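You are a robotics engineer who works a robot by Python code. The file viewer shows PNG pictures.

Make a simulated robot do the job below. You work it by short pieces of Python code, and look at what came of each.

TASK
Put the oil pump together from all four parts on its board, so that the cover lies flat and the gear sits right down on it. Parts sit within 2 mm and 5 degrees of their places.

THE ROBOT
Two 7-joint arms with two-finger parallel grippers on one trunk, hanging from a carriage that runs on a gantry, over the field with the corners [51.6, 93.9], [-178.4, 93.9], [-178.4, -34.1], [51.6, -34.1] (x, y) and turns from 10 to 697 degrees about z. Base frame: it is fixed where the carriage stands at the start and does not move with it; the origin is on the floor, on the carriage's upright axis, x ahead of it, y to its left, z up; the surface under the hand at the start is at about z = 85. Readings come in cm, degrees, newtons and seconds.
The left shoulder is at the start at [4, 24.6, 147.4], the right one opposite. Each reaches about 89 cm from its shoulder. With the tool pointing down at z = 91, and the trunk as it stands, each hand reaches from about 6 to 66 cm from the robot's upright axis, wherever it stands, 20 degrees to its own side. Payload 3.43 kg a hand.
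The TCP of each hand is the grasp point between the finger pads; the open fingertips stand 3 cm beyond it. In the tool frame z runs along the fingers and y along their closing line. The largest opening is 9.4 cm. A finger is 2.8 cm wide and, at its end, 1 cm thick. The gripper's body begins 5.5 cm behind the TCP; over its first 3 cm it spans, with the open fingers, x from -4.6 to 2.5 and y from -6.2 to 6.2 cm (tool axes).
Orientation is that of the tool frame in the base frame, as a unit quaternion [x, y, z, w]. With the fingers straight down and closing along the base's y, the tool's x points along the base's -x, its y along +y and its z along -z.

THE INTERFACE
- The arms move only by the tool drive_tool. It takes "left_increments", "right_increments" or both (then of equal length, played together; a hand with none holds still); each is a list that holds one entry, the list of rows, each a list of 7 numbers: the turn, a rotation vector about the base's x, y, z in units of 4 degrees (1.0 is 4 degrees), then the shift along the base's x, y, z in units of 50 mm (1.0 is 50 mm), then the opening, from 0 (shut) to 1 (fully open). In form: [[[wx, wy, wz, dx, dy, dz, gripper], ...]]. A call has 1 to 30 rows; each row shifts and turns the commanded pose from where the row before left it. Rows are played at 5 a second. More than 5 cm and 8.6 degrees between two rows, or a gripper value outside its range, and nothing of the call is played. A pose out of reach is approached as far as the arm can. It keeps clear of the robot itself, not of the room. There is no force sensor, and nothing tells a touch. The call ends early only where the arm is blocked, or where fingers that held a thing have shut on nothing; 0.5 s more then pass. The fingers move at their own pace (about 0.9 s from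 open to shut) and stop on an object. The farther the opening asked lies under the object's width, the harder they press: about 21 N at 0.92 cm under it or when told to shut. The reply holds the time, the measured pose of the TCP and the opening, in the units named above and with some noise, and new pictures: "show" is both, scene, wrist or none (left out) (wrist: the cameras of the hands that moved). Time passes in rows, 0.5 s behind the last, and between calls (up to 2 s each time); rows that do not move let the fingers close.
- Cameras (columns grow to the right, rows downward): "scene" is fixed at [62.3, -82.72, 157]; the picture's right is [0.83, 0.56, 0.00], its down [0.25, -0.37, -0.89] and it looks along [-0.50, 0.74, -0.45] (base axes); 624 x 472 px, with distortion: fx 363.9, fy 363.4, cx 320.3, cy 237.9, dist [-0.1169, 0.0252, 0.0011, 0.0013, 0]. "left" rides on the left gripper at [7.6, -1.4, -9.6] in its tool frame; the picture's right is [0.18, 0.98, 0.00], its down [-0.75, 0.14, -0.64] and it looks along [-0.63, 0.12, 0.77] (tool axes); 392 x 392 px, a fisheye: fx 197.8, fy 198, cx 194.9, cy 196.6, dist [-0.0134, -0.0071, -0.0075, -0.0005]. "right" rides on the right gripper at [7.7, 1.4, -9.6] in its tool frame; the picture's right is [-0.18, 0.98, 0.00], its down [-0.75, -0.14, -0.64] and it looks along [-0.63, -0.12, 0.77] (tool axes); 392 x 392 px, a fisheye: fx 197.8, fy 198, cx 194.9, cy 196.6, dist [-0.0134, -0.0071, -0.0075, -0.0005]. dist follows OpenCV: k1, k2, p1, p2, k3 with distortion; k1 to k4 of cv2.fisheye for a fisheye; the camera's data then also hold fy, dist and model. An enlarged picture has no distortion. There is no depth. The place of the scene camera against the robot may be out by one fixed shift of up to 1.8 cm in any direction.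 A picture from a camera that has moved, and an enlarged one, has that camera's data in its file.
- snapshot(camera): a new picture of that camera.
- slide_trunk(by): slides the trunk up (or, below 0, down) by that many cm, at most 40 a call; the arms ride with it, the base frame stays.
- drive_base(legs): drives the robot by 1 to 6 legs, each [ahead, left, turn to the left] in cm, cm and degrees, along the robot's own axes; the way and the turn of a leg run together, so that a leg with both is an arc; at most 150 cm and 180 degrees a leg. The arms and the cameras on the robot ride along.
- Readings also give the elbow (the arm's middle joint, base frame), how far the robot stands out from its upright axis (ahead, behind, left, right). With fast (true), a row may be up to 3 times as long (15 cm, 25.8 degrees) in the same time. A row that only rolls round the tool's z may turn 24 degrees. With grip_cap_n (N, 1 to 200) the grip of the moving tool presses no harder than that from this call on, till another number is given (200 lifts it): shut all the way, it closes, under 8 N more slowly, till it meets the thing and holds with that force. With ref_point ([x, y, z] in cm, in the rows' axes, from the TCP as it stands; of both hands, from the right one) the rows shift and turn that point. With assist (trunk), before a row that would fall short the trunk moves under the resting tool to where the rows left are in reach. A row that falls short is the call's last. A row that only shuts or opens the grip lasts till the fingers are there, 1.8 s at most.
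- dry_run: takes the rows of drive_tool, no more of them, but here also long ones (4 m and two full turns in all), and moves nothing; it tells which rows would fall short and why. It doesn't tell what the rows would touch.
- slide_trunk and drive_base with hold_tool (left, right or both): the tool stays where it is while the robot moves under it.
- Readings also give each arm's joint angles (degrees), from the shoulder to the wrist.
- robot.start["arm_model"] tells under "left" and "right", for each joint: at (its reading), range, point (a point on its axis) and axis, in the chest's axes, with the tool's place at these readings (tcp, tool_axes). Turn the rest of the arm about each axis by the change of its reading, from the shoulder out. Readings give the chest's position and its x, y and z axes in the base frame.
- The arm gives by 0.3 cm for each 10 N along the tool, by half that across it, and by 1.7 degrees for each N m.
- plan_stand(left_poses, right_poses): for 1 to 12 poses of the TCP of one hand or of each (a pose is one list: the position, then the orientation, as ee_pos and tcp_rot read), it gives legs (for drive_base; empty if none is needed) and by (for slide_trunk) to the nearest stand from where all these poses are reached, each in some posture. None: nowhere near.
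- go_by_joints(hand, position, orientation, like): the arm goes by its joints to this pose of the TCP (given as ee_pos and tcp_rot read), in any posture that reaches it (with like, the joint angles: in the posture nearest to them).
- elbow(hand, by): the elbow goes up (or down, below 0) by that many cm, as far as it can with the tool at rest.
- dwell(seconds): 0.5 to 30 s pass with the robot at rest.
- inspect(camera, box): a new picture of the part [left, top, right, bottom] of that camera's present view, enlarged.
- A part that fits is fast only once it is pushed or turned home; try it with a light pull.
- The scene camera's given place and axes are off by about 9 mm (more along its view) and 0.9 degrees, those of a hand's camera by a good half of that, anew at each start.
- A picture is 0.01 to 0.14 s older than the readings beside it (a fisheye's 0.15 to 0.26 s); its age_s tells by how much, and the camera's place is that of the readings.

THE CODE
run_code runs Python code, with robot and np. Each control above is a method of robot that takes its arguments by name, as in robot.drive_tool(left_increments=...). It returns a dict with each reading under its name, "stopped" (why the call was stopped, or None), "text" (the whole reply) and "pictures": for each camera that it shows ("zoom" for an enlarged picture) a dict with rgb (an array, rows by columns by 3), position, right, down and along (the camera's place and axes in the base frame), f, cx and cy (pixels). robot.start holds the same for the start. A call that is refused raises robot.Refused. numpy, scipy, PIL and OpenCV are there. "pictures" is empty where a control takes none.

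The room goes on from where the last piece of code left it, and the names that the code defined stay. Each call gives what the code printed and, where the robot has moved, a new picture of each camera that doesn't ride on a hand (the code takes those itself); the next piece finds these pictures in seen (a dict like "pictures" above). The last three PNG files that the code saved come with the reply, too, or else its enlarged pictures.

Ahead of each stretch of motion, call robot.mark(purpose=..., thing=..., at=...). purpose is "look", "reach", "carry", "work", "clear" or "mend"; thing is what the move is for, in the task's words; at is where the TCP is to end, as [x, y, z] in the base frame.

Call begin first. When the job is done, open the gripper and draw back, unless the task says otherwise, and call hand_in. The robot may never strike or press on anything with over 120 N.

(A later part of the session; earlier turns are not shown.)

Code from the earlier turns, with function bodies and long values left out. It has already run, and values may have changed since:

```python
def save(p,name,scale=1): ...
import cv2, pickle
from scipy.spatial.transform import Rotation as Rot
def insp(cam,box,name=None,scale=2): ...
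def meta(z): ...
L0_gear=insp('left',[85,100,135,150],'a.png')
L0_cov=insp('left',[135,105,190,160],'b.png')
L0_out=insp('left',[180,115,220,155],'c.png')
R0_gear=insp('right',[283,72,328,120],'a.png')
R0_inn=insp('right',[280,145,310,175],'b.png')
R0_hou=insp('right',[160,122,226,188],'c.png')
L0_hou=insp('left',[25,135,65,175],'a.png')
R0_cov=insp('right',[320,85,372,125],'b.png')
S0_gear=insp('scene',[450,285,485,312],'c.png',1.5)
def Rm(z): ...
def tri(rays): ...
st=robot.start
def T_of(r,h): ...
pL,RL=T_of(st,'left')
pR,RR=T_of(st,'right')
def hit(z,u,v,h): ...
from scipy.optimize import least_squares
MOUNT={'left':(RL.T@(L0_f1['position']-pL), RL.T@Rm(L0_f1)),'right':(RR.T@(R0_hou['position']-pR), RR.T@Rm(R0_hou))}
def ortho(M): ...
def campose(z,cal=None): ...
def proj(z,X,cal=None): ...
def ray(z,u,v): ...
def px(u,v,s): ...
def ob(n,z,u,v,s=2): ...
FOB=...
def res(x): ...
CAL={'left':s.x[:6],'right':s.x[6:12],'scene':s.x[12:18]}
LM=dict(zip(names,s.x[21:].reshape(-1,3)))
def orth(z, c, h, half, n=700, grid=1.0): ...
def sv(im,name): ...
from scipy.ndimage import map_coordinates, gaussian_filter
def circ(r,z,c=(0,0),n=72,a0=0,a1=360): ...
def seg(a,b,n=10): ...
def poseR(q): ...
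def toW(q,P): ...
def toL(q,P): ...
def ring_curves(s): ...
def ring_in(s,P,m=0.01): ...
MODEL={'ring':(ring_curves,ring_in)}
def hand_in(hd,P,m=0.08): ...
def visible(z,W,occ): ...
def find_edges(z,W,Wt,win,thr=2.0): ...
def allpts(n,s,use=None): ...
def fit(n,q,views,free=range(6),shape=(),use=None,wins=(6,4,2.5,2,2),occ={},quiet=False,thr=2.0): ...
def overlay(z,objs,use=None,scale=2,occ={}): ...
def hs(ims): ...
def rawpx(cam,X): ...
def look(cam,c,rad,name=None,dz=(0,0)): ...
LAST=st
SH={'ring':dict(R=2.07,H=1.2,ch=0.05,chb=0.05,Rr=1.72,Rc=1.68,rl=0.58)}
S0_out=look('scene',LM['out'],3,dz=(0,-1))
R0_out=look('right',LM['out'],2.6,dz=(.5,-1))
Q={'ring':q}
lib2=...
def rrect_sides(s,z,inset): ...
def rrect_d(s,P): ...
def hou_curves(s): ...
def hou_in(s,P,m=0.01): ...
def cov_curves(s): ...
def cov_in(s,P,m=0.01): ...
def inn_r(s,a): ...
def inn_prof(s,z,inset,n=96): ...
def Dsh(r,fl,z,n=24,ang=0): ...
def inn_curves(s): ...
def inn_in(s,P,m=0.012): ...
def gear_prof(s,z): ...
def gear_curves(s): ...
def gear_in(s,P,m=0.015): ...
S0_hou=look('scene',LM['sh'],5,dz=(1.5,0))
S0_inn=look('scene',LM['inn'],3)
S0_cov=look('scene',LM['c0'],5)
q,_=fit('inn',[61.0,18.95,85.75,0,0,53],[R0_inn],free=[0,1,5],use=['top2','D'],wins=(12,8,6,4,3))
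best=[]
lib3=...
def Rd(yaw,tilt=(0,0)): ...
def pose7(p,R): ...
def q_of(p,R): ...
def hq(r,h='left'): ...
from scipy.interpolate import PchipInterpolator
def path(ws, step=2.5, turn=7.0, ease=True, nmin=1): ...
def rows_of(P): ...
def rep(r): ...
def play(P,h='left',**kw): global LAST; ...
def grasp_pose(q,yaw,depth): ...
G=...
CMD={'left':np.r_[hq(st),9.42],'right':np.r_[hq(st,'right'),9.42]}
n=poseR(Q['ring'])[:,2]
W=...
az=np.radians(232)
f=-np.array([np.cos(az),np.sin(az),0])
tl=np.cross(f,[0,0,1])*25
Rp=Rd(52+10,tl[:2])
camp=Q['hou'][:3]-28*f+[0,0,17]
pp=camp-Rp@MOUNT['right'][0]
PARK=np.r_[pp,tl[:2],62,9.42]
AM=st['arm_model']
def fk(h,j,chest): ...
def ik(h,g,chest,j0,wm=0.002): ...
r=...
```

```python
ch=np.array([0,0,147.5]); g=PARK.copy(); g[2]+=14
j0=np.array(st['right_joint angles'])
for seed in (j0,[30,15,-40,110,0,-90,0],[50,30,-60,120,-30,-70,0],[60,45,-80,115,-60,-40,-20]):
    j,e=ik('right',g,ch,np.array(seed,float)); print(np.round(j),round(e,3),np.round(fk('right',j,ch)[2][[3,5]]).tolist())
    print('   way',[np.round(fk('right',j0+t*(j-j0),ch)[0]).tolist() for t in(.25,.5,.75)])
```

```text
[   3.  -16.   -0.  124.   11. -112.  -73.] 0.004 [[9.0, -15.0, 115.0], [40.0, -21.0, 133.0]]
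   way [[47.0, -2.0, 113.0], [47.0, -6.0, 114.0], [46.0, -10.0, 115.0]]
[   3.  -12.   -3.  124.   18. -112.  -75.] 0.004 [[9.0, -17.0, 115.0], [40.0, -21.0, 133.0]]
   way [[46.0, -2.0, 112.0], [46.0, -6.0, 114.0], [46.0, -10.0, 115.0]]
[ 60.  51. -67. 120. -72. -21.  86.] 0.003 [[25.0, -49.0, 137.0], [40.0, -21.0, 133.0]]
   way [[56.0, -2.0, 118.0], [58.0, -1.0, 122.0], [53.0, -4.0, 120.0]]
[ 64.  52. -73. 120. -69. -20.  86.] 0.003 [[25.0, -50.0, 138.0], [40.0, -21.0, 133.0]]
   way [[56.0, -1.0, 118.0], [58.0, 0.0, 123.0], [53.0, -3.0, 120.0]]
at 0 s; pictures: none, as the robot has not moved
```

```python
def ik2(h,g,chest,j0,k,val):
    rg=np.array(AM[h]['range']); Rg=Rd(g[5],g[3:5])
    def r(j):
        p,R,_=fk(h,j,chest); return np.r_[p-g[:3],Rot.from_matrix(R@Rg.T).as_rotvec(degrees=True)*.3,0.05*(j[k]-val)]
    s=least_squares(r,np.clip(j0,rg[:,0]+1,rg[:,1]-1),bounds=(rg[:,0],rg[:,1])); return s.x,np.linalg.norm(s.fun[:6])
j=np.array([3,-12,-3,124,18,-112,-75.])
for v in range(-10,60,8):
    j,e=ik2('right',g,ch,j,1,v); print(np.round(j),round(e,3),np.round(fk('right',j,ch)[2][3]),[np.round(fk('right',j0+t*(j-j0),ch)[0]).tolist() for t in(.25,.5,.75)])
```

```text
[   4.  -10.   -6.  123.   23. -112.  -77.] 0.0 [  9. -18. 114.] [[46.0, -3.0, 112.0], [46.0, -6.0, 113.0], [46.0, -10.0, 115.0]]
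[   6.   -2.  -13.  123.   39. -114.  -84.] 0.0 [ 10. -23. 114.] [[46.0, -3.0, 112.0], [46.0, -7.0, 113.0], [46.0, -11.0, 114.0]]
[   8.    4.  -18.  122.   51. -115.  -88.] 0.073 [ 12. -26. 114.] [[46.0, -4.0, 111.0], [46.0, -8.0, 113.0], [45.0, -11.0, 114.0]]
[   9.    6.  -20.  122.   55. -115.  -89.] 0.242 [ 12. -27. 114.] [[46.0, -4.0, 111.0], [46.0, -8.0, 112.0], [45.0, -11.0, 114.0]]
[   9.    8.  -22.  122.   58. -115.  -90.] 0.4 [ 12. -28. 115.] [[46.0, -4.0, 111.0], [46.0, -8.0, 112.0], [45.0, -12.0, 114.0]]
[  10.    9.  -24.  122.   61. -115.  -90.] 0.549 [ 13. -29. 115.] [[46.0, -4.0, 111.0], [46.0, -8.0, 112.0], [45.0, -12.0, 114.0]]
[  11.   11.  -26.  122.   64. -115.  -91.] 0.692 [ 13. -30. 115.] [[46.0, -4.0, 111.0], [46.0, -8.0, 112.0], [45.0, -12.0, 114.0]]
[  11.   12.  -27.  122.   67. -115.  -92.] 0.829 [ 13. -30. 115.] [[46.0, -4.0, 111.0], [46.0, -8.0, 112.0], [45.0, -12.0, 114.0]]
[  12.   13.  -29.  122.   69. -115.  -92.] 0.962 [ 14. -31. 115.] [[46.0, -4.0, 111.0], [46.0, -8.0, 112.0], [45.0, -12.0, 114.0]]
at 0 s; pictures: none, as the robot has not moved
```

```python
def park(az,dist,hgt,tl,yaw):
    a=np.radians(az); camp=Q['hou'][:3]+dist*np.array([np.cos(a),np.sin(a),0])+[0,0,hgt]
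    R=Rd(yaw,tl); pp=camp-R@MOUNT['right'][0]; d=(Q['hou'][:3]-camp)@R@MOUNT['right'][1]
    th=np.arctan2(np.hypot(d[0],d[1]),d[2]); return np.r_[pp,tl,yaw,9.42],195+198*th*d[:2]/np.hypot(d[0],d[1])
for tl,yaw in (((18,-32),50),((10,-35),40),((20,-38),55),((10,-30),30)):
    g,uv=park(232,28,17,tl,yaw); g[2]+=14
    r=robot.dry_run(right_increments=[rows_of(path([CMD['right'],g]))]); print(g,uv,r['text'])
    print(ik('right',g,ch,j0))
```

```text
[ 47.281 -16.734 118.064  18.    -32.     50.      9.42 ] [249.626 137.213] right hand would fall short: row 2, 3, 4, 5, 6, 7, 8, 9, 10, 11 (row 2: the arm would meet the robot's body; short by 0.8 cm and 3.0 degrees; another posture of the arm reaches the last pose; with assist the robot looks for a place from which the rows are in reach)
(array([  0.141, -19.062,   1.288, 127.924,  12.652, -96.841, -68.785]), np.float64(0.006830104645229107))
[ 48.401 -18.739 117.947  10.    -35.     40.      9.42 ] [284.671 141.386] right hand would fall short: row 2, 3, 4, 5, 6, 7, 8, 9 (row 2: the arm would meet the robot's body; short by 1.0 cm and 3.0 degrees; another posture of the arm reaches the last pose; with assist the robot looks for a place from which the rows are in reach)
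(array([ -0.321, -13.109,   1.949, 127.59 ,  -4.951, -92.462, -41.246]), np.float64(0.005011125474524256))
[ 47.175 -16.187 119.22   20.    -38.     55.      9.42 ] [251.338 123.247] right hand would fall short: row 2, 3, 4, 5, 6, 7, 8, 9 (row 2: the arm would meet the robot's body; short by 0.7 cm and 3.0 degrees; another posture of the arm reaches the last pose; with assist the robot looks for a place from which the rows are in reach)
(array([ -1.873, -23.   ,  -0.08 , 130.475,  22.722, -91.837, -85.911]), np.float64(0.01184083283081009))
[ 48.57  -19.893 117.092  10.    -30.     30.      9.42 ] [292.698 140.058] right hand would fall short: row 3, 4, 5, 6, 7, 8, 9, 10, 11 (row 3: the arm would meet the robot's body; short by 1.9 cm and 4.0 degrees; another posture of the arm reaches the last pose; with assist the robot looks for a place from which the rows are in reach)
(array([  2.485, -11.965,   2.622, 124.993,   0.974, -97.582, -36.249]), np.float64(0.003780650754129836))
at 0 s; pictures: scene
```

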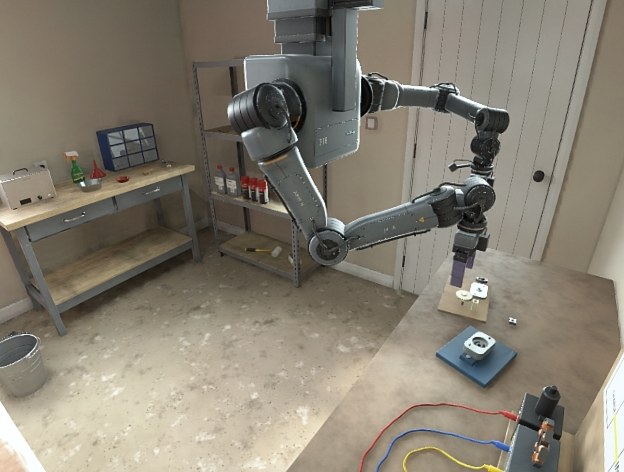

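```python
g=PARK.copy(); g[2]+=14
robot.mark(purpose='clear',thing='oil pump housing',at=[float(v) for v in g[:3]])
p7=pose7(g[:3],Rd(g[5],g[3:5]))
LAST=robot.go_by_joints(hand='right',position=p7[:3],orientation=p7[3:],like=[60,51,-67,120,-72,-21,86]); rep(LAST)
V={'hou':[R0_hou,L0_hou,S0_hou],'cov':[L0_cov,R0_cov,S0_cov],'ring':[L0_out,R0_out,S0_out],'inn':[R0_inn,S0_inn],'gear':[L0_gear,R0_gear,S0_gear]}
for vs in V.values():
    for z in vs: z['t']=0.0; z['hands']={h:(*T_of(st,h),9.42) for h in('left','right')}
if not LAST['stopped']:
    R1_hou=look('right',Q['hou'],5.2,'a.png')
    robot.mark(purpose='reach',thing='outer rotor',at=[40.5,35.0,100.7])
    LAST=robot.slide_trunk(by=-14); rep(LAST)
    R2_hou=look('right',Q['hou'],5.2)
    sv(hs([overlay(z,{'hou':Q['hou']}) for z in (R1_hou,R2_hou)]),'a.png')
    sv(hs([cv2.resize(robot.snapshot(camera=c)['pictures'][c]['rgb'],None,fx=2,fy=2) for c in('left','right')]),'b.png')
```

```text
stopped None t 2.9
left [ 40.46  34.97 114.66   0.     0.     0.  ] w 9.42 [81.0, 66.7, -90.3, 114.5, -83.6, -6.8, 137.5]
right [ 44.57  -14.97  115.79   19.831 -15.319  61.907] w 9.42 [59.6, 51.4, -66.7, 120.0, -72.2, -20.7, 85.6]
chest [-0.03, -0.06, 147.51]
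stopped None t 5.1
left [ 40.42  35.03 100.73   0.     0.     0.  ] w 9.42 [81.2, 66.8, -90.3, 114.6, -83.8, -6.6, 137.5]
right [ 44.52  -15.05  101.75   19.733 -15.38   61.907] w 9.42 [60.0, 51.4, -67.0, 120.0, -72.2, -20.5, 85.8]
chest [0.06, -0.03, 133.28]
at 5 s; pictures: scene, a.png, b.png
```

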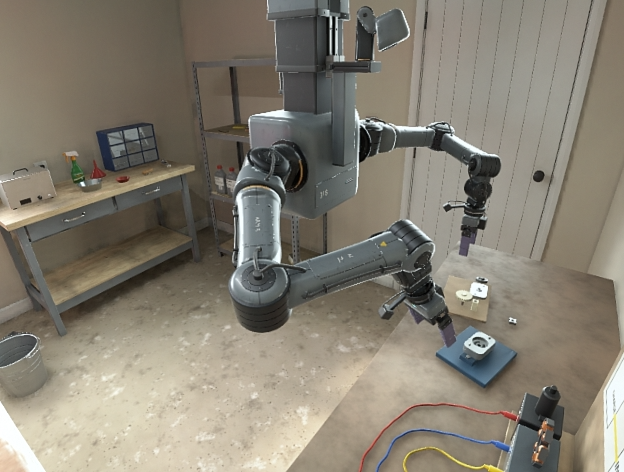

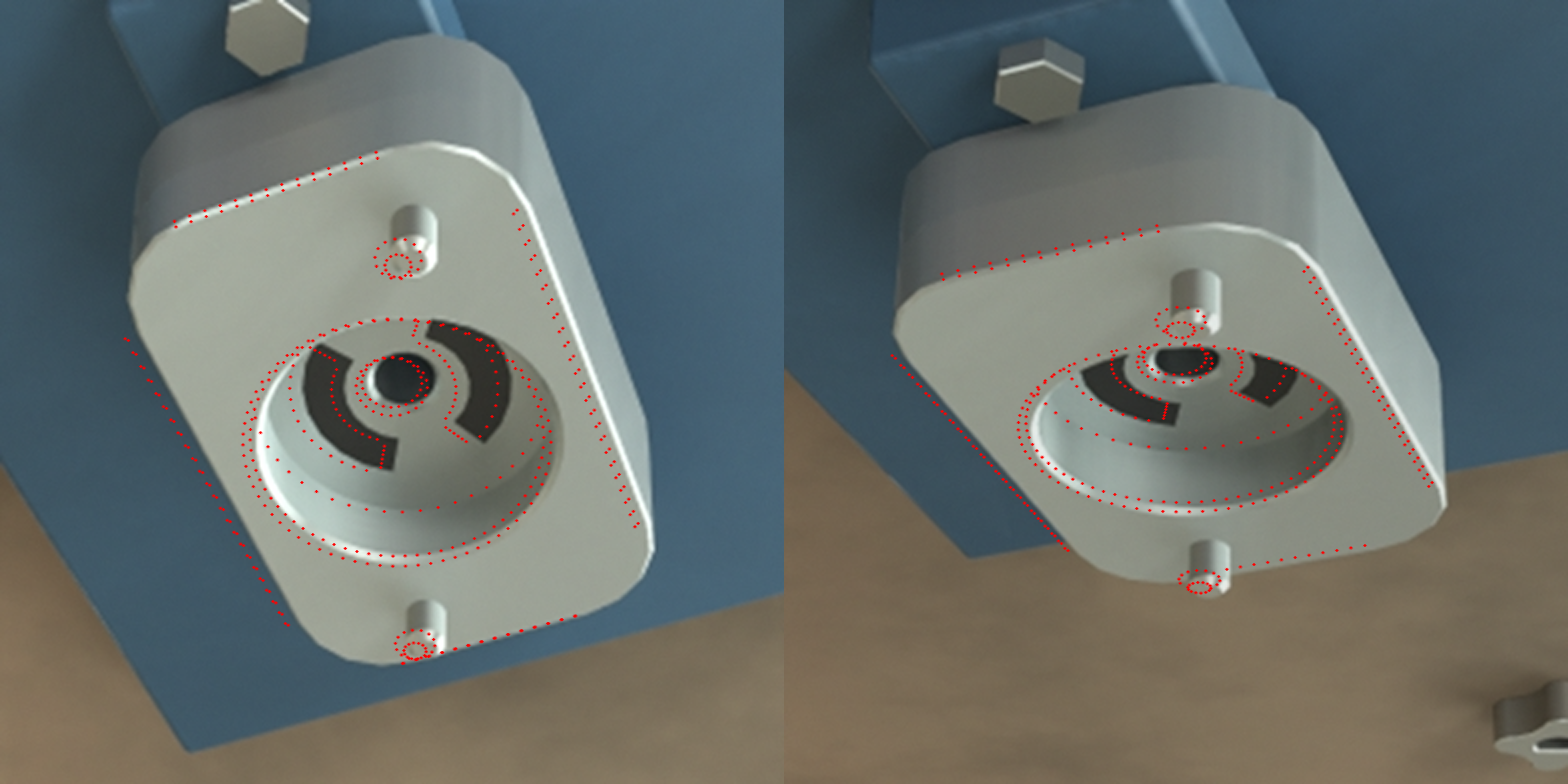

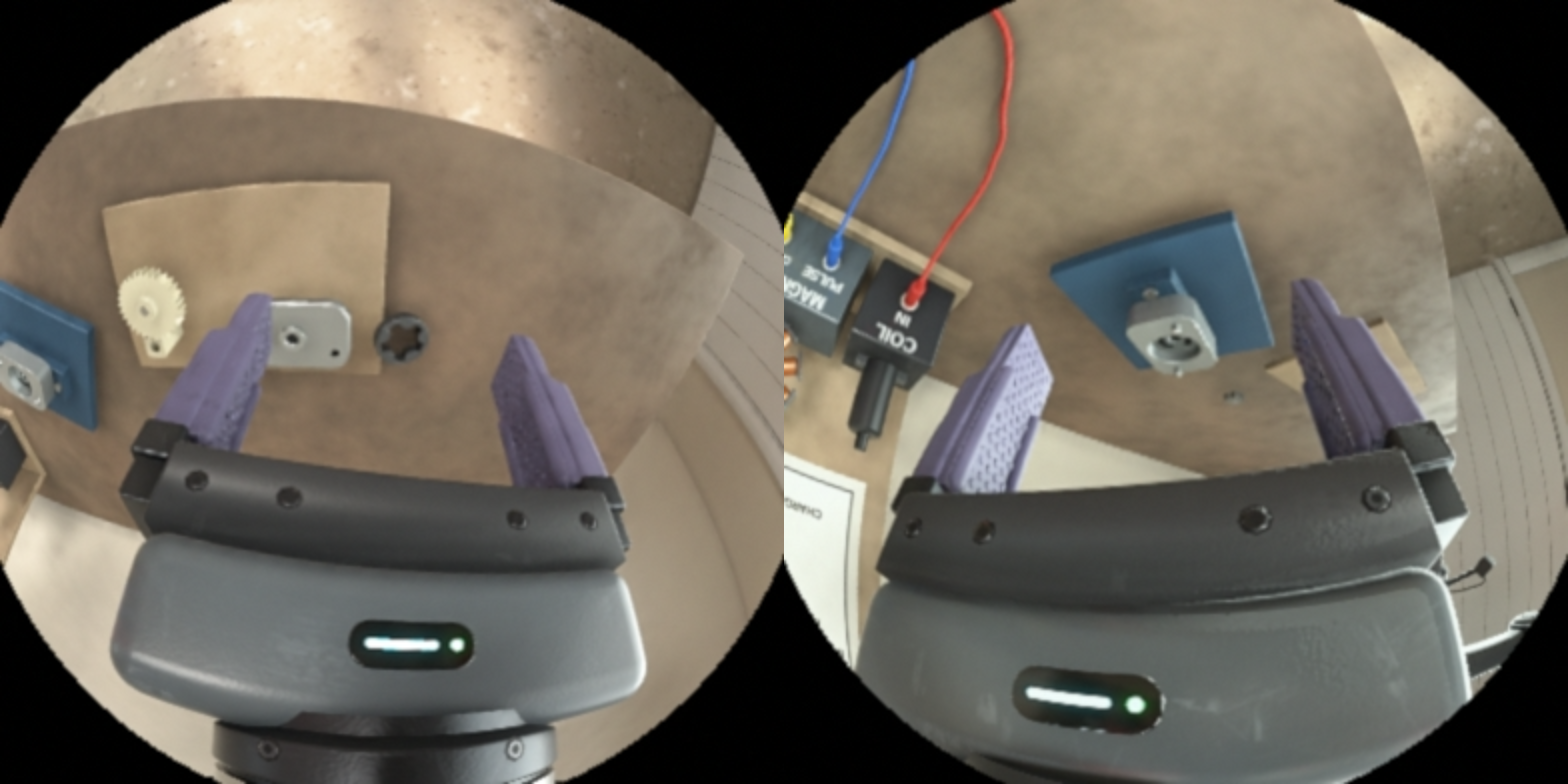

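```python
V['hou']+=[R1_hou,R2_hou]
L2_out=look('left',Q['ring'],3); L2_cov=look('left',Q['cov'],4.8); L2_gear=look('left',Q['gear'],3.1); R2_inn=look('right',Q['inn'],3)
V['ring'].append(L2_out);V['cov'].append(L2_cov);V['gear'].append(L2_gear);V['inn'].append(R2_inn)
lib4=r'''
STN={}
def campose(z,cal=None,stn=None):
    c=(cal or CAL)[z['cam']]+(STN if stn is None else stn).get((z['cam'],z.get('t',0.0)),0)
    if '_R' not in z: z['_R']=ortho(Rm(z))
    R=z['_R']
    return np.array(z['position'],float)+R@c[:3], R@Rot.from_rotvec(np.radians(c[3:])).as_matrix()
def proj(z,X,cal=None,stn=None):
    p,R=campose(z,cal,stn); Y=(np.atleast_2d(X)-p)@R
    return np.c_[Y[:,0]/Y[:,2]*z['f']+z['cx'],Y[:,1]/Y[:,2]*z['f']+z['cy']]
COARSE={'hou':['side2','pock','kid','dow'],'cov':['side2','dh','hole'],'ring':['top2','lobe','root'],'inn':['top2','D','bot'],'gear':['teeth','D','hub']}
def match(n,z,q,win=2.0,occ={}):
    P=allpts(n,SH[n]); W=toW(q,P); e,nn,ok=find_edges(z,W,P[:,3:]@poseR(q).T,win,3.0); ok&=visible(z,W,{**occ,n:q})
    # drop points whose edge is also claimed by a nearer curve
    uv=proj(z,W); lab=np.concatenate([np.full(len(v),i) for i,v in enumerate(MODEL[n][0](SH[n]).values())])
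    idx=np.where(ok)[0]
    for i in idx:
        o=idx[(lab[idx]!=lab[i])]; d=uv[o]-e[i]; dn=np.abs((d*nn[o]).sum(1)); near=(np.linalg.norm(d,axis=1)<8)&(np.abs(nn[o]@nn[i])>.9)
        if (near&(dn<abs((uv[i]-e[i])@nn[i])+0.3)).any(): ok[i]=False
    return e[ok],nn[ok],ok
def coarse(n,z,q,rng=0.4,occ={}):
    # best image shift by edge strength
    if '_g' not in z: z['_g']=gaussian_filter(z['rgb'].astype(float),(0.6,0.6,0))
    g=gaussian_filter(z['_g'],(.8,.8,0)); gy,gx=np.gradient(g,axis=(0,1))
    P=allpts(n,SH[n],COARSE[n]); W=toW(q,P); ok=visible(z,W,{**occ,n:q}); W=W[ok]; uv=proj(z,W); t=proj(z,W+.01*P[ok,3:]@poseR(q).T)-uv; t/=np.linalg.norm(t,axis=1)[:,None]
    p,R=campose(z); Z=((q[:3]-p)@R)[2]; k=int(rng*z['f']/Z); best=(-1,0,0); H,Wd=g.shape[:2]
    for du in range(-k,k+1):
        for dv in range(-k,k+1):
            u=np.clip(np.round(uv[:,0]+du).astype(int),0,Wd-1); v=np.clip(np.round(uv[:,1]+dv).astype(int),0,H-1)
            sc=np.sqrt(np.linalg.norm(gy[v,u]*t[:,:1]-gx[v,u]*t[:,1:],axis=1)).sum()
            if sc>best[0]: best=(sc,du,dv)
    q=np.array(q,float); q[:3]+=R@[best[1]*Z/z['f'],best[2]*Z/z['f'],0]; return q
FREE={'hou':[0,1,2,5],'cov':[0,1,2,5],'ring':[0,1,2,3,4,5],'inn':[0,1,2,5],'gear':[0,1,2,3,4,5]}
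SHP={'hou':['a','b','e','Rp','D','kr0','kr1','ka0','ka1','kx','hd','ch','chp','rh','chh','rdt','rd','chd','d1x','d1y','d2x','d2y'],'cov':['a','b','H','rd','d1x','d1y','d2x','d2y','hb','rb','rh','ch','chh','chb'],'ring':['R','H','Rr','Rc','rl','ch','chb'],'inn':['r0','r1','r2','r3','H','rh','fl','da'],'gear':['ph','Rt','Rr','wt','H','rb','hb','rs','fl']}
FING=np.array([2.735,9.463,3.0])
def ba(first=False):
    global CAL,FING
    M=[]
    for n,vs in V.items():
        for z in vs:
            q=Q[n]
            if first or not z.get('inba'): q=coarse(n,z,q); z['inba']=True
            q,_=fit(n,q,[z],free=[0,1,2],wins=(3,2),quiet=True); M.append((n,z,*match(n,z,q)))
    keys=sorted({(z['cam'],z['t']) for n,z,*_ in M if z['cam']!='scene'})
    def un(x):
        cal={'left':x[:6],'right':x[6:12],'scene':x[12:18]}; i=21; stn={}; q={}; sh={}
        for k in keys: stn[k]=x[i:i+6]; i+=6
        for n in V:
            q[n]=Q[n].copy(); q[n][FREE[n]]=x[i:i+len(FREE[n])]; i+=len(FREE[n]); sh[n]=dict(SH[n]); sh[n].update(zip(SHP[n],x[i:i+len(SHP[n])])); i+=len(SHP[n])
        return cal,x[18:21],stn,q,sh
    x0=np.concatenate([CAL['left'],CAL['right'],CAL['scene'],FING]+[STN.get(k,np.zeros(6)) for k in keys]+[np.r_[Q[n][FREE[n]],[SH[n][k] for k in SHP[n]]] for n in V])
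    cache={}
    def pts(n,s):
        k=(n,tuple(s.values()))
        if k not in cache: cache[k]=allpts(n,s)
        return cache[k]
    def r(x):
        cal,(w,g,zt),stn,q,sh=un(x); Wd={n:toW(q[n],pts(n,sh[n])) for n in V}; out=[]
        for n,z,e,nn,ok in M:
            d=((proj(z,Wd[n][ok],cal,stn)-e)*nn).sum(1); out.append(np.sign(d)*np.sqrt(np.log1p((d/.5)**2))*.5/(1.5 if z['cam']!='scene' else 2.5))
        for z,uv,sx,sy in FOB:
            p,R=(pL,RL) if z['cam']=='left' else (pR,RR)
            out.append((proj(z,p+R@[sx*w/2,sy*g/2,zt],cal,{})[0]-uv)/2.0)
        out+=[x[:6]/[.4,.4,.6,.5,.5,.5],x[6:12]/[.4,.4,.6,.5,.5,.5],x[12:18]/[1.5,1.5,1.5,.7,.7,.7],[(w-2.75)/.1,(g-9.45)/.12,(zt-3)/.07],0.5*(x-x0)]
        out+=[stn[k]/[.035,.035,.035,.06,.06,.06] for k in keys]
        return np.concatenate(out)
    so=least_squares(r,x0,max_nfev=12); sd=np.sqrt(np.diag(np.linalg.inv(so.jac.T@so.jac)))
    CAL,FING,stn,q,sh=un(so.x); STN.update(stn); Q.update(q); SH.update(sh); _,fs,_,qs,_=un(sd)
    print('cal',so.x[:21],'\nsd',sd[:21])
    for k in keys: print(k,STN[k])
    for n in V: print(n,Q[n],'sd',qs[n][FREE[n]],{k:round(float(SH[n][k]),3) for k in SHP[n]})
    print([(n,z['cam'][0],len(e),round(float(np.median(np.abs(((proj(z,toW(Q[n],allpts(n,SH[n]))[ok])-e)*nn).sum(1)))),2)) for n,z,e,nn,ok in M])
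'''
exec(lib4)
import time; t0=time.time(); ba(); print(time.time()-t0); ba()
sv(hs([overlay(L2_out,{'ring':Q['ring']}),overlay(L2_gear,{'gear':Q['gear']})]),'a.png')
sv(hs([overlay(R2_hou,{'hou':Q['hou']}),overlay(R2_inn,{'inn':Q['inn']})]),'b.png')
sv(overlay(S0_gear,{'gear':Q['gear']}),'c.png')
```

```text
cal [ 0.094 -0.058 -0.674  0.205 -0.652  0.127  0.555 -0.04   0.571  0.094
 -0.506 -0.666 -2.384 -0.44   0.268 -0.233 -0.107  0.515  2.748  9.42
  3.049] 
sd [0.031 0.055 0.087 0.11  0.092 0.064 0.024 0.047 0.079 0.067 0.072 0.07
 0.14  0.152 0.245 0.065 0.072 0.096 0.027 0.053 0.066]
('left', 0.0) [-0.033 -0.012  0.025 -0.01  -0.029 -0.037]
('left', 5.1) [ 0.038 -0.023 -0.038  0.043  0.021  0.055]
('right', 0.0) [ 0.002 -0.005 -0.013  0.009  0.014  0.086]
('right', 2.9) [-0.02   0.023  0.025 -0.062 -0.041 -0.018]
('right', 5.1) [-0.019 -0.005 -0.002  0.046 -0.021 -0.024]
hou [54.794 -1.528 90.024  0.     0.    72.238] sd [0.042 0.037 0.065 0.125] {'a': 4.202, 'b': 2.811, 'e': 0.237, 'Rp': 2.084, 'D': 1.002, 'kr0': 0.892, 'kr1': 1.488, 'ka0': 28.622, 'ka1': 143.249, 'kx': 0.099, 'hd': 0.693, 'ch': 0.059, 'chp': 0.096, 'rh': 0.441, 'chh': 0.086, 'rdt': 0.181, 'rd': 0.302, 'chd': 0.111, 'd1x': -3.097, 'd1y': 1.304, 'd2x': 3.299, 'd2y': -0.897}
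cov [ 48.179  29.006  86.567   0.      0.    277.033] sd [0.053 0.033 0.07  0.135] {'a': 4.199, 'b': 2.797, 'H': 0.841, 'rd': 0.326, 'd1x': -3.094, 'd1y': 1.3, 'd2x': 3.293, 'd2y': -0.897, 'hb': 0.402, 'rb': 0.999, 'rh': 0.439, 'ch': 0.126, 'chh': 0.116, 'chb': 0.068}
ring [ 47.491  37.101  86.224 -15.179  -2.054 180.07 ] sd [0.059 0.039 0.074 0.136 0.168 0.205] {'R': 2.045, 'H': 0.992, 'Rr': 1.686, 'Rc': 1.755, 'rl': 0.573, 'ch': 0.061, 'chb': 0.053}
inn [61.    19.031 85.814  0.     0.    50.963] sd [0.051 0.044 0.074 0.441] {'r0': 1.114, 'r1': 0.244, 'r2': 0.008, 'r3': -0.013, 'H': 0.993, 'rh': 0.434, 'fl': 0.271, 'da': 0.112}
gear [ 45.219  18.783  89.57    0.022  -0.008 124.568] sd [0.047 0.029 0.067 0.133 0.135 1.259] {'ph': 0.872, 'Rt': 2.703, 'Rr': 2.379, 'wt': 0.068, 'H': 0.9, 'rb': 0.881, 'hb': 0.411, 'rs': 0.396, 'fl': 0.234}
[('hou', 'r', 380, 0.1), ('hou', 'l', 286, 0.12), ('hou', 's', 322, 0.31), ('hou', 'r', 358, 0.16), ('hou', 'r', 307, 0.09), ('cov', 'l', 310, 0.11), ('cov', 'r', 211, 0.22), ('cov', 's', 257, 0.26), ('cov', 'l', 214, 0.14), ('ring', 'l', 298, 0.33), ('ring', 'r', 252, 0.2), ('ring', 's', 231, 0.25), ('ring', 'l', 275, 0.31), ('inn', 'r', 96, 0.21), ('inn', 's', 168, 0.46), ('inn', 'r', 199, 0.21), ('gear', 'l', 266, 0.16), ('gear', 'r', 281, 0.12), ('gear', 's', 228, 0.33), ('gear', 'l', 195, 0.15)]
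4.7282655239105225
cal [ 0.084 -0.045 -0.698  0.237 -0.619  0.143  0.557 -0.027  0.552  0.127
 -0.51  -0.66  -2.38  -0.512  0.041 -0.208 -0.142  0.6    2.751  9.433
  3.047] 
sd [0.03  0.054 0.086 0.106 0.09  0.063 0.024 0.047 0.079 0.064 0.072 0.069
 0.138 0.145 0.209 0.062 0.068 0.081 0.027 0.052 0.066]
('left', 0.0) [-0.038 -0.011  0.027 -0.014 -0.031 -0.037]
('left', 5.1) [ 0.041 -0.023 -0.041  0.046  0.022  0.056]
('right', 0.0) [ 0.004 -0.003 -0.011  0.018  0.007  0.079]
('right', 2.9) [-0.019  0.026  0.024 -0.068 -0.036 -0.017]
('right', 5.1) [-0.017 -0.01  -0.002  0.045 -0.016 -0.017]
hou [54.783 -1.53  90.011  0.     0.    72.213] sd [0.042 0.037 0.065 0.116] {'a': 4.203, 'b': 2.808, 'e': 0.239, 'Rp': 2.085, 'D': 1.002, 'kr0': 0.892, 'kr1': 1.489, 'ka0': 28.612, 'ka1': 143.227, 'kx': 0.099, 'hd': 0.689, 'ch': 0.059, 'chp': 0.095, 'rh': 0.442, 'chh': 0.087, 'rdt': 0.181, 'rd': 0.305, 'chd': 0.106, 'd1x': -3.096, 'd1y': 1.299, 'd2x': 3.304, 'd2y': -0.902}
cov [ 48.162  29.013  86.578   0.      0.    277.02 ] sd [0.052 0.032 0.069 0.128] {'a': 4.201, 'b': 2.801, 'H': 0.84, 'rd': 0.326, 'd1x': -3.095, 'd1y': 1.297, 'd2x': 3.295, 'd2y': -0.9, 'hb': 0.399, 'rb': 0.999, 'rh': 0.44, 'ch': 0.127, 'chh': 0.116, 'chb': 0.068}
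ring [ 47.473  37.108  86.236 -15.231  -1.955 180.11 ] sd [0.058 0.039 0.073 0.135 0.161 0.202] {'R': 2.047, 'H': 0.992, 'Rr': 1.691, 'Rc': 1.752, 'rl': 0.568, 'ch': 0.062, 'chb': 0.061}
inn [61.002 19.05  85.784  0.     0.    50.937] sd [0.05  0.043 0.071 0.463] {'r0': 1.116, 'r1': 0.244, 'r2': 0.008, 'r3': -0.012, 'H': 0.995, 'rh': 0.435, 'fl': 0.272, 'da': 0.192}
gear [ 45.199  18.789  89.584   0.008   0.045 124.747] sd [0.046 0.029 0.067 0.125 0.126 1.156] {'ph': 0.684, 'Rt': 2.703, 'Rr': 2.377, 'wt': 0.067, 'H': 0.91, 'rb': 0.883, 'hb': 0.415, 'rs': 0.402, 'fl': 0.235}
[('hou', 'r', 394, 0.09), ('hou', 'l', 288, 0.12), ('hou', 's', 357, 0.23), ('hou', 'r', 343, 0.12), ('hou', 'r', 296, 0.09), ('cov', 'l', 321, 0.12), ('cov', 'r', 237, 0.19), ('cov', 's', 274, 0.23), ('cov', 'l', 229, 0.12), ('ring', 'l', 294, 0.32), ('ring', 'r', 253, 0.17), ('ring', 's', 232, 0.22), ('ring', 'l', 260, 0.24), ('inn', 'r', 87, 0.22), ('inn', 's', 166, 0.45), ('inn', 'r', 192, 0.21), ('gear', 'l', 265, 0.14), ('gear', 'r', 284, 0.09), ('gear', 's', 292, 0.3), ('gear', 'l', 273, 0.16)]
at 5 s; pictures: a.png, b.png, c.png
```

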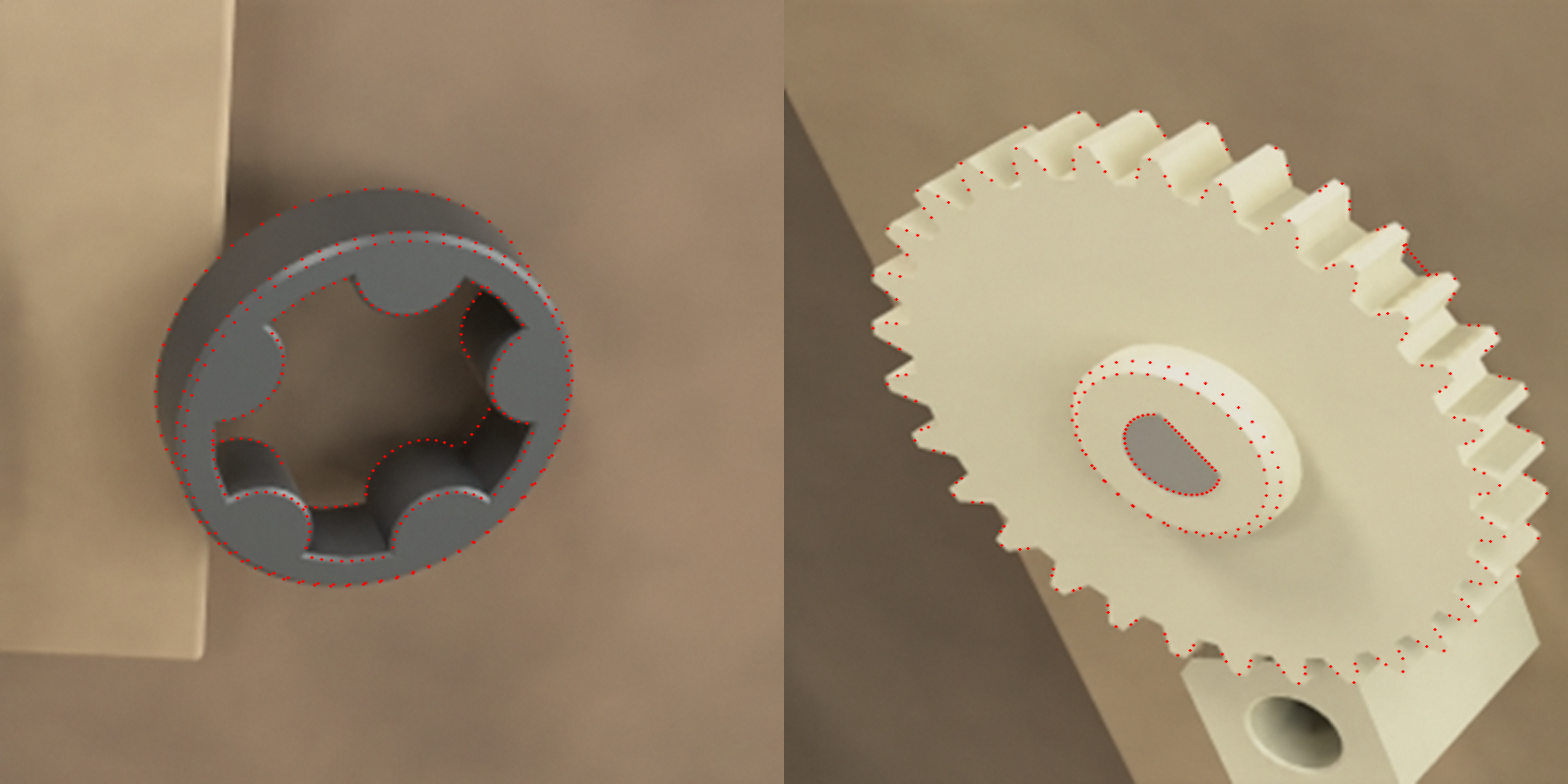

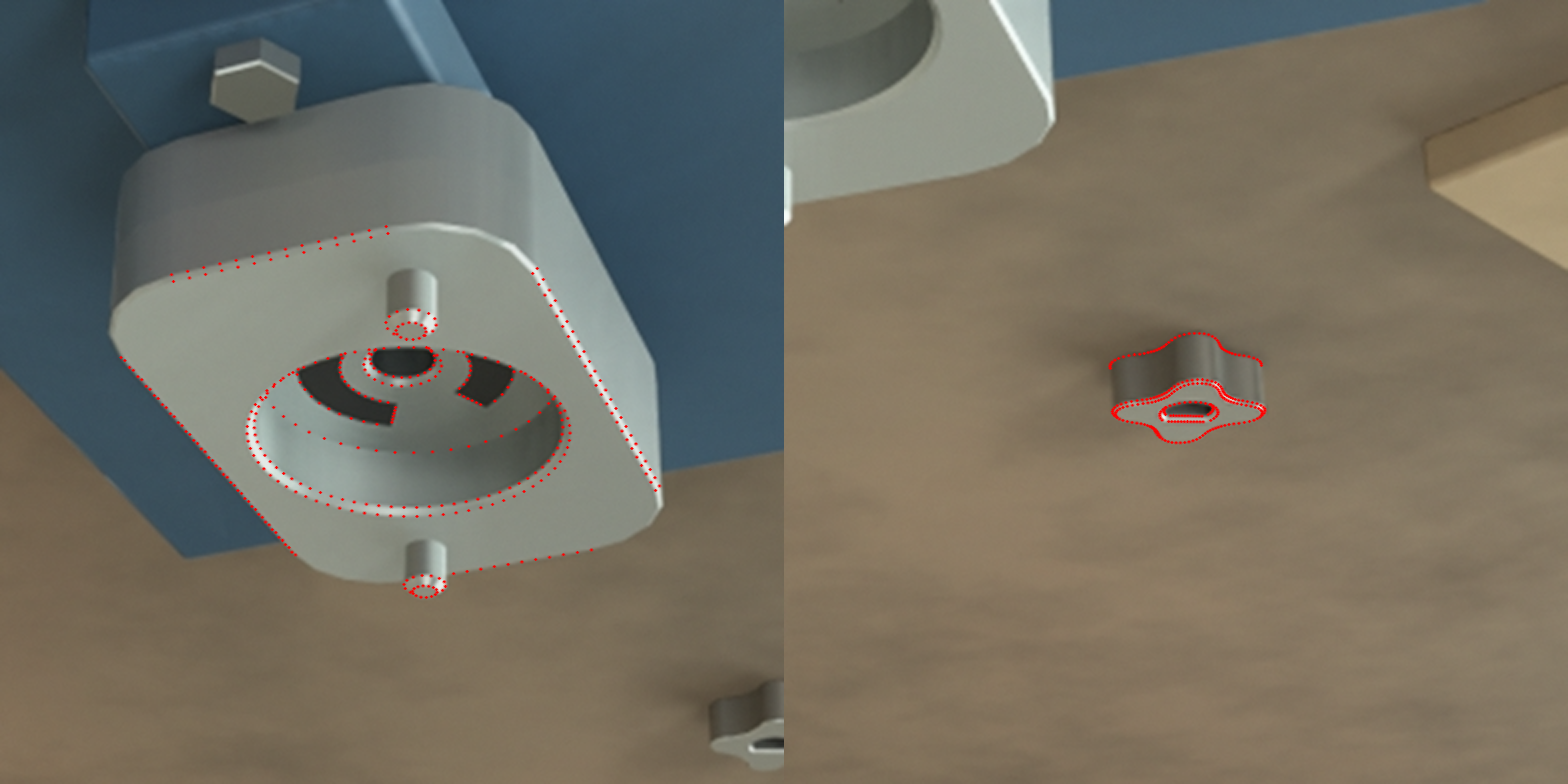

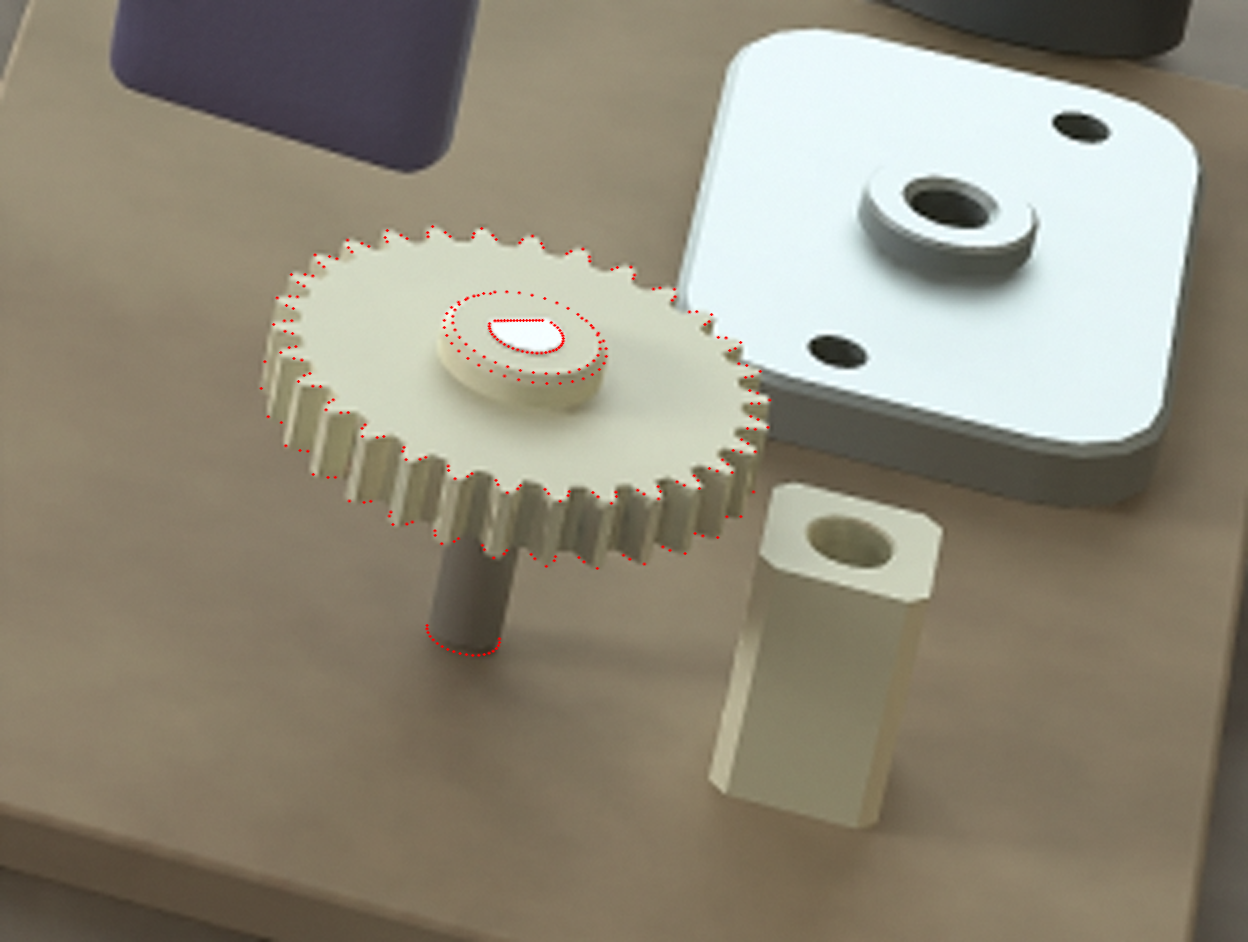

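```python
lib5=r'''
def ring_curves(s):
    C={'top':circ(s['R']-s['ch'],0),'top2':circ(s['R'],-s['ch']),'bot':circ(s['R'],-s['H']+s['chb'])}
    for sfx,o,z in(('',s['chi'],0),('2',0,-s['chi']),('b',0,-s['H']+s['chi'])):
        C['lobe'+sfx]=np.vstack([circ(s['rl']-o,z,(s['Rc']*np.cos(np.radians(72*k)),s['Rc']*np.sin(np.radians(72*k))),14,72*k+112,72*k+248) for k in range(5)])
        C['root'+sfx]=np.vstack([circ(s['Rr']+o,z,(0,0),8,72*k+22,72*k+50) for k in range(5)])
    return C
def ring_in(s,P,m=0.01):
    z=P[...,2]; r=np.hypot(P[...,0],P[...,1]); a=(np.arctan2(P[...,1],P[...,0])+np.pi/5)%(2*np.pi/5)-np.pi/5
    dl=np.hypot(r*np.cos(a)-s['Rc'],r*np.sin(a)); c=m+np.maximum(0,z+s['chi'])
    return (z<-m)&(z>-s['H']+m)&(r<s['R']-m-np.maximum(0,z+s['ch']))&((r>s['Rr']+c)|(dl<s['rl']-c))
MODEL['ring']=(ring_curves,ring_in)
def mark(p,thing,at): robot.mark(purpose=p,thing=thing,at=[round(float(v),2) for v in at[:3]])
'''
exec(lib5); SH['ring'].update(chi=0.04,rl=0.6,Rr=1.66); SHP['ring'].append('chi')
CMD['left']=np.r_[hq(LAST),9.42]
g=grasp_pose(Q['ring'],-82,0.52); n=poseR(Q['ring'])[:,2]; print(g)
hov=np.r_[g[:3]+2.2*n,g[3:],5.4]
P=path([CMD['left'],np.r_[g[:3]+5.5*n,g[3:5]*.9,-70,5.8],hov],turn=7)
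r=robot.dry_run(left_increments=[rows_of(P)]); print(len(P),r['text'])
if 'short' not in r['text']:
    mark('reach','outer rotor',g); play(P)
    L3_out=look('left',Q['ring'],3.0); L3_cov=look('left',Q['cov'],4.8)
    sv(hs([overlay(L3_out,{'ring':Q['ring']}),overlay(L3_cov,{'cov':Q['cov']})]),'a.png')
```

```text
[ 47.389  37.76   88.628 -15.231  -1.955 -82.   ]
16 every row is in reach
stopped None t 8.6
left [ 47.21   38.25   90.71  -15.101  -1.955 -81.98 ] w 5.52 [81.9, 62.1, -109.7, 88.7, -54.5, 9.3, 35.0]
right [ 44.43  -15.06  101.75   19.733 -15.38   61.907] w 9.42 [60.0, 51.4, -67.0, 120.0, -72.2, -20.5, 85.8]
chest [0.05, -0.02, 133.25]
at 9 s; pictures: scene, a.png
```

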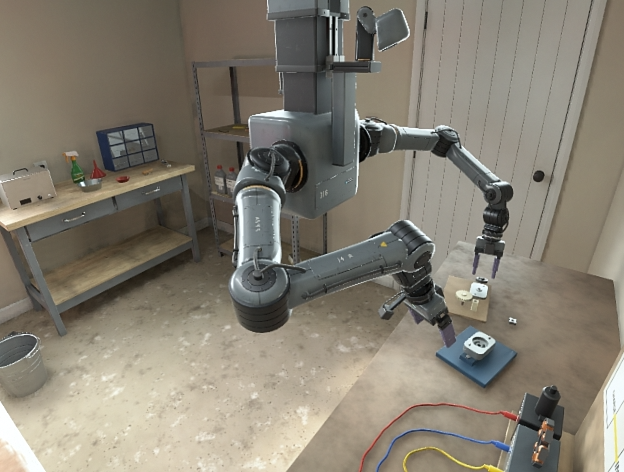

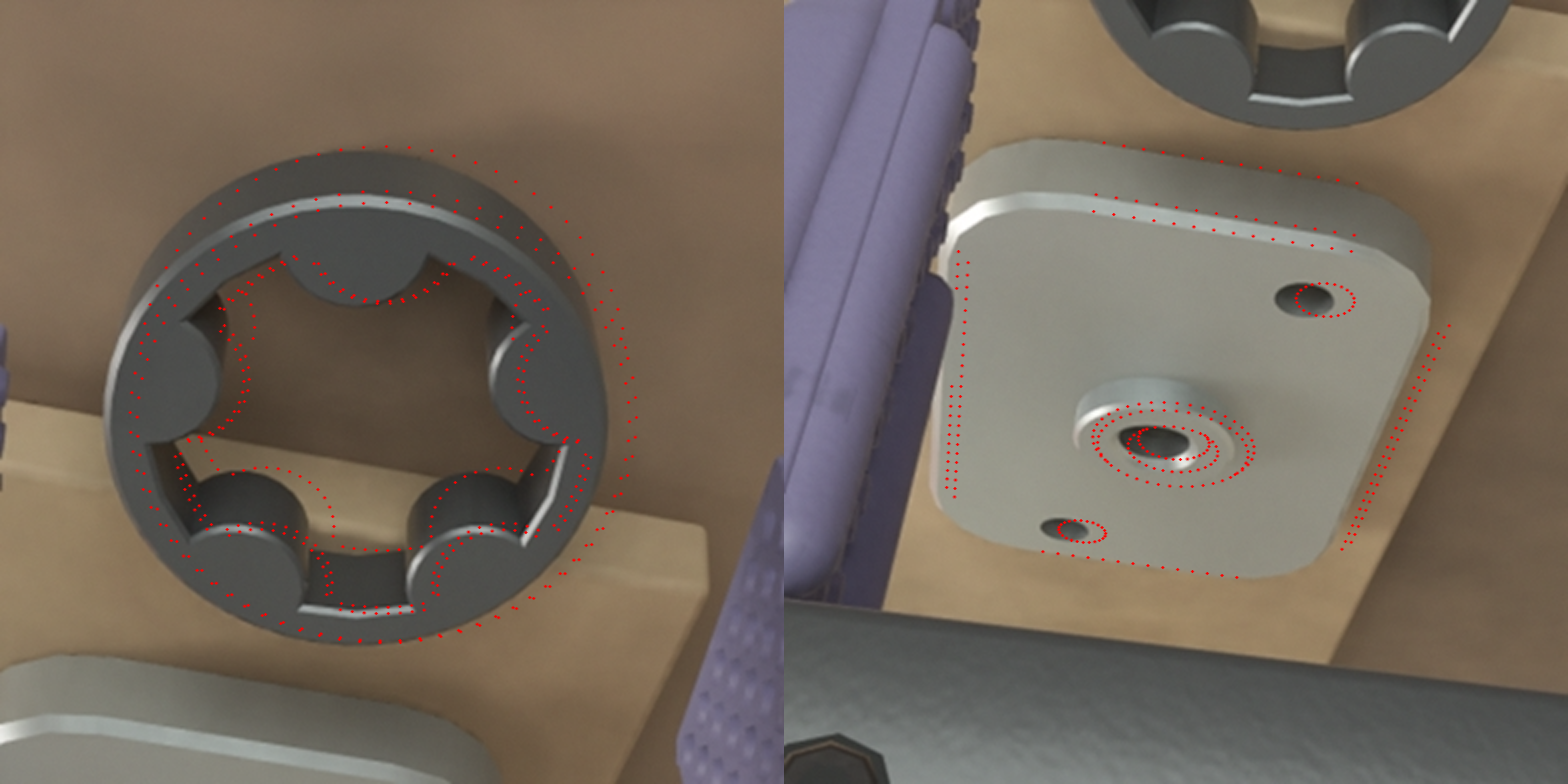

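```python
def fing_pts(r,h='left'):
    p,R=T_of(r,h); w=r[h+'_width']
    return np.array([p+R@[sx*FING[0]/2,sy*w/2,FING[2]] for sx in(1,-1) for sy in(1,-1)])
def dots(im,z,X,scale=2,col=(255,255,0)):
    for u,v in (proj(z,X)+.5)*scale-.5: cv2.drawMarker(im,(int(round(u)),int(round(v))),col,cv2.MARKER_CROSS,9,1)
    return im
def intool(q,r=None):
    p,R=T_of(r or LAST,'left'); F=R@np.diag([-1.,1,-1]); return q_of(F.T@(q[:3]-p),F.T@poseR(q))
q=coarse('ring',L3_out,Q['ring']); q,_=fit('ring',q,[L3_out],wins=(4,3,2))
q,s_=fit('ring',q,[L3_out],shape=['Rr','Rc','rl','ch','chi','chb'],wins=(3,2,2)); print('in tool',intool(q)); qr3=q; SH['ring']=s_
q=coarse('cov',L3_cov,Q['cov']); q,_=fit('cov',q,[L3_cov],wins=(4,3,2,2))
zf=look('left',T_of(LAST,'left')[0]-3*n,3.8); zs=look('scene',Q['ring'],4,dz=(0,2))
sv(hs([dots(overlay(zf,{'ring':qr3}),zf,fing_pts(LAST)),overlay(L3_out,{'ring':qr3})]),'a.png')
sv(dots(overlay(zs,{'ring':Q['ring']}),zs,fing_pts(LAST)),'b.png')
```

```text
ring pose [ 47.274  36.996  86.237 -15.457  -2.313 180.112] {} n [434] med 0.18
ring pose [ 47.275  36.993  86.234 -15.424  -2.293 180.119] {'Rr': 1.661, 'Rc': 1.745, 'rl': 0.597, 'ch': 0.061, 'chi': 0.043, 'chb': 0.057} n [434] med 0.17
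in tool [  0.034  -0.097  -4.648   0.286  -0.367 -97.94 ]
cov pose [ 47.939  28.904  86.555   0.097  -0.426 276.86 ] {} n [252] med 0.1
at 9 s; pictures: a.png, b.png
```

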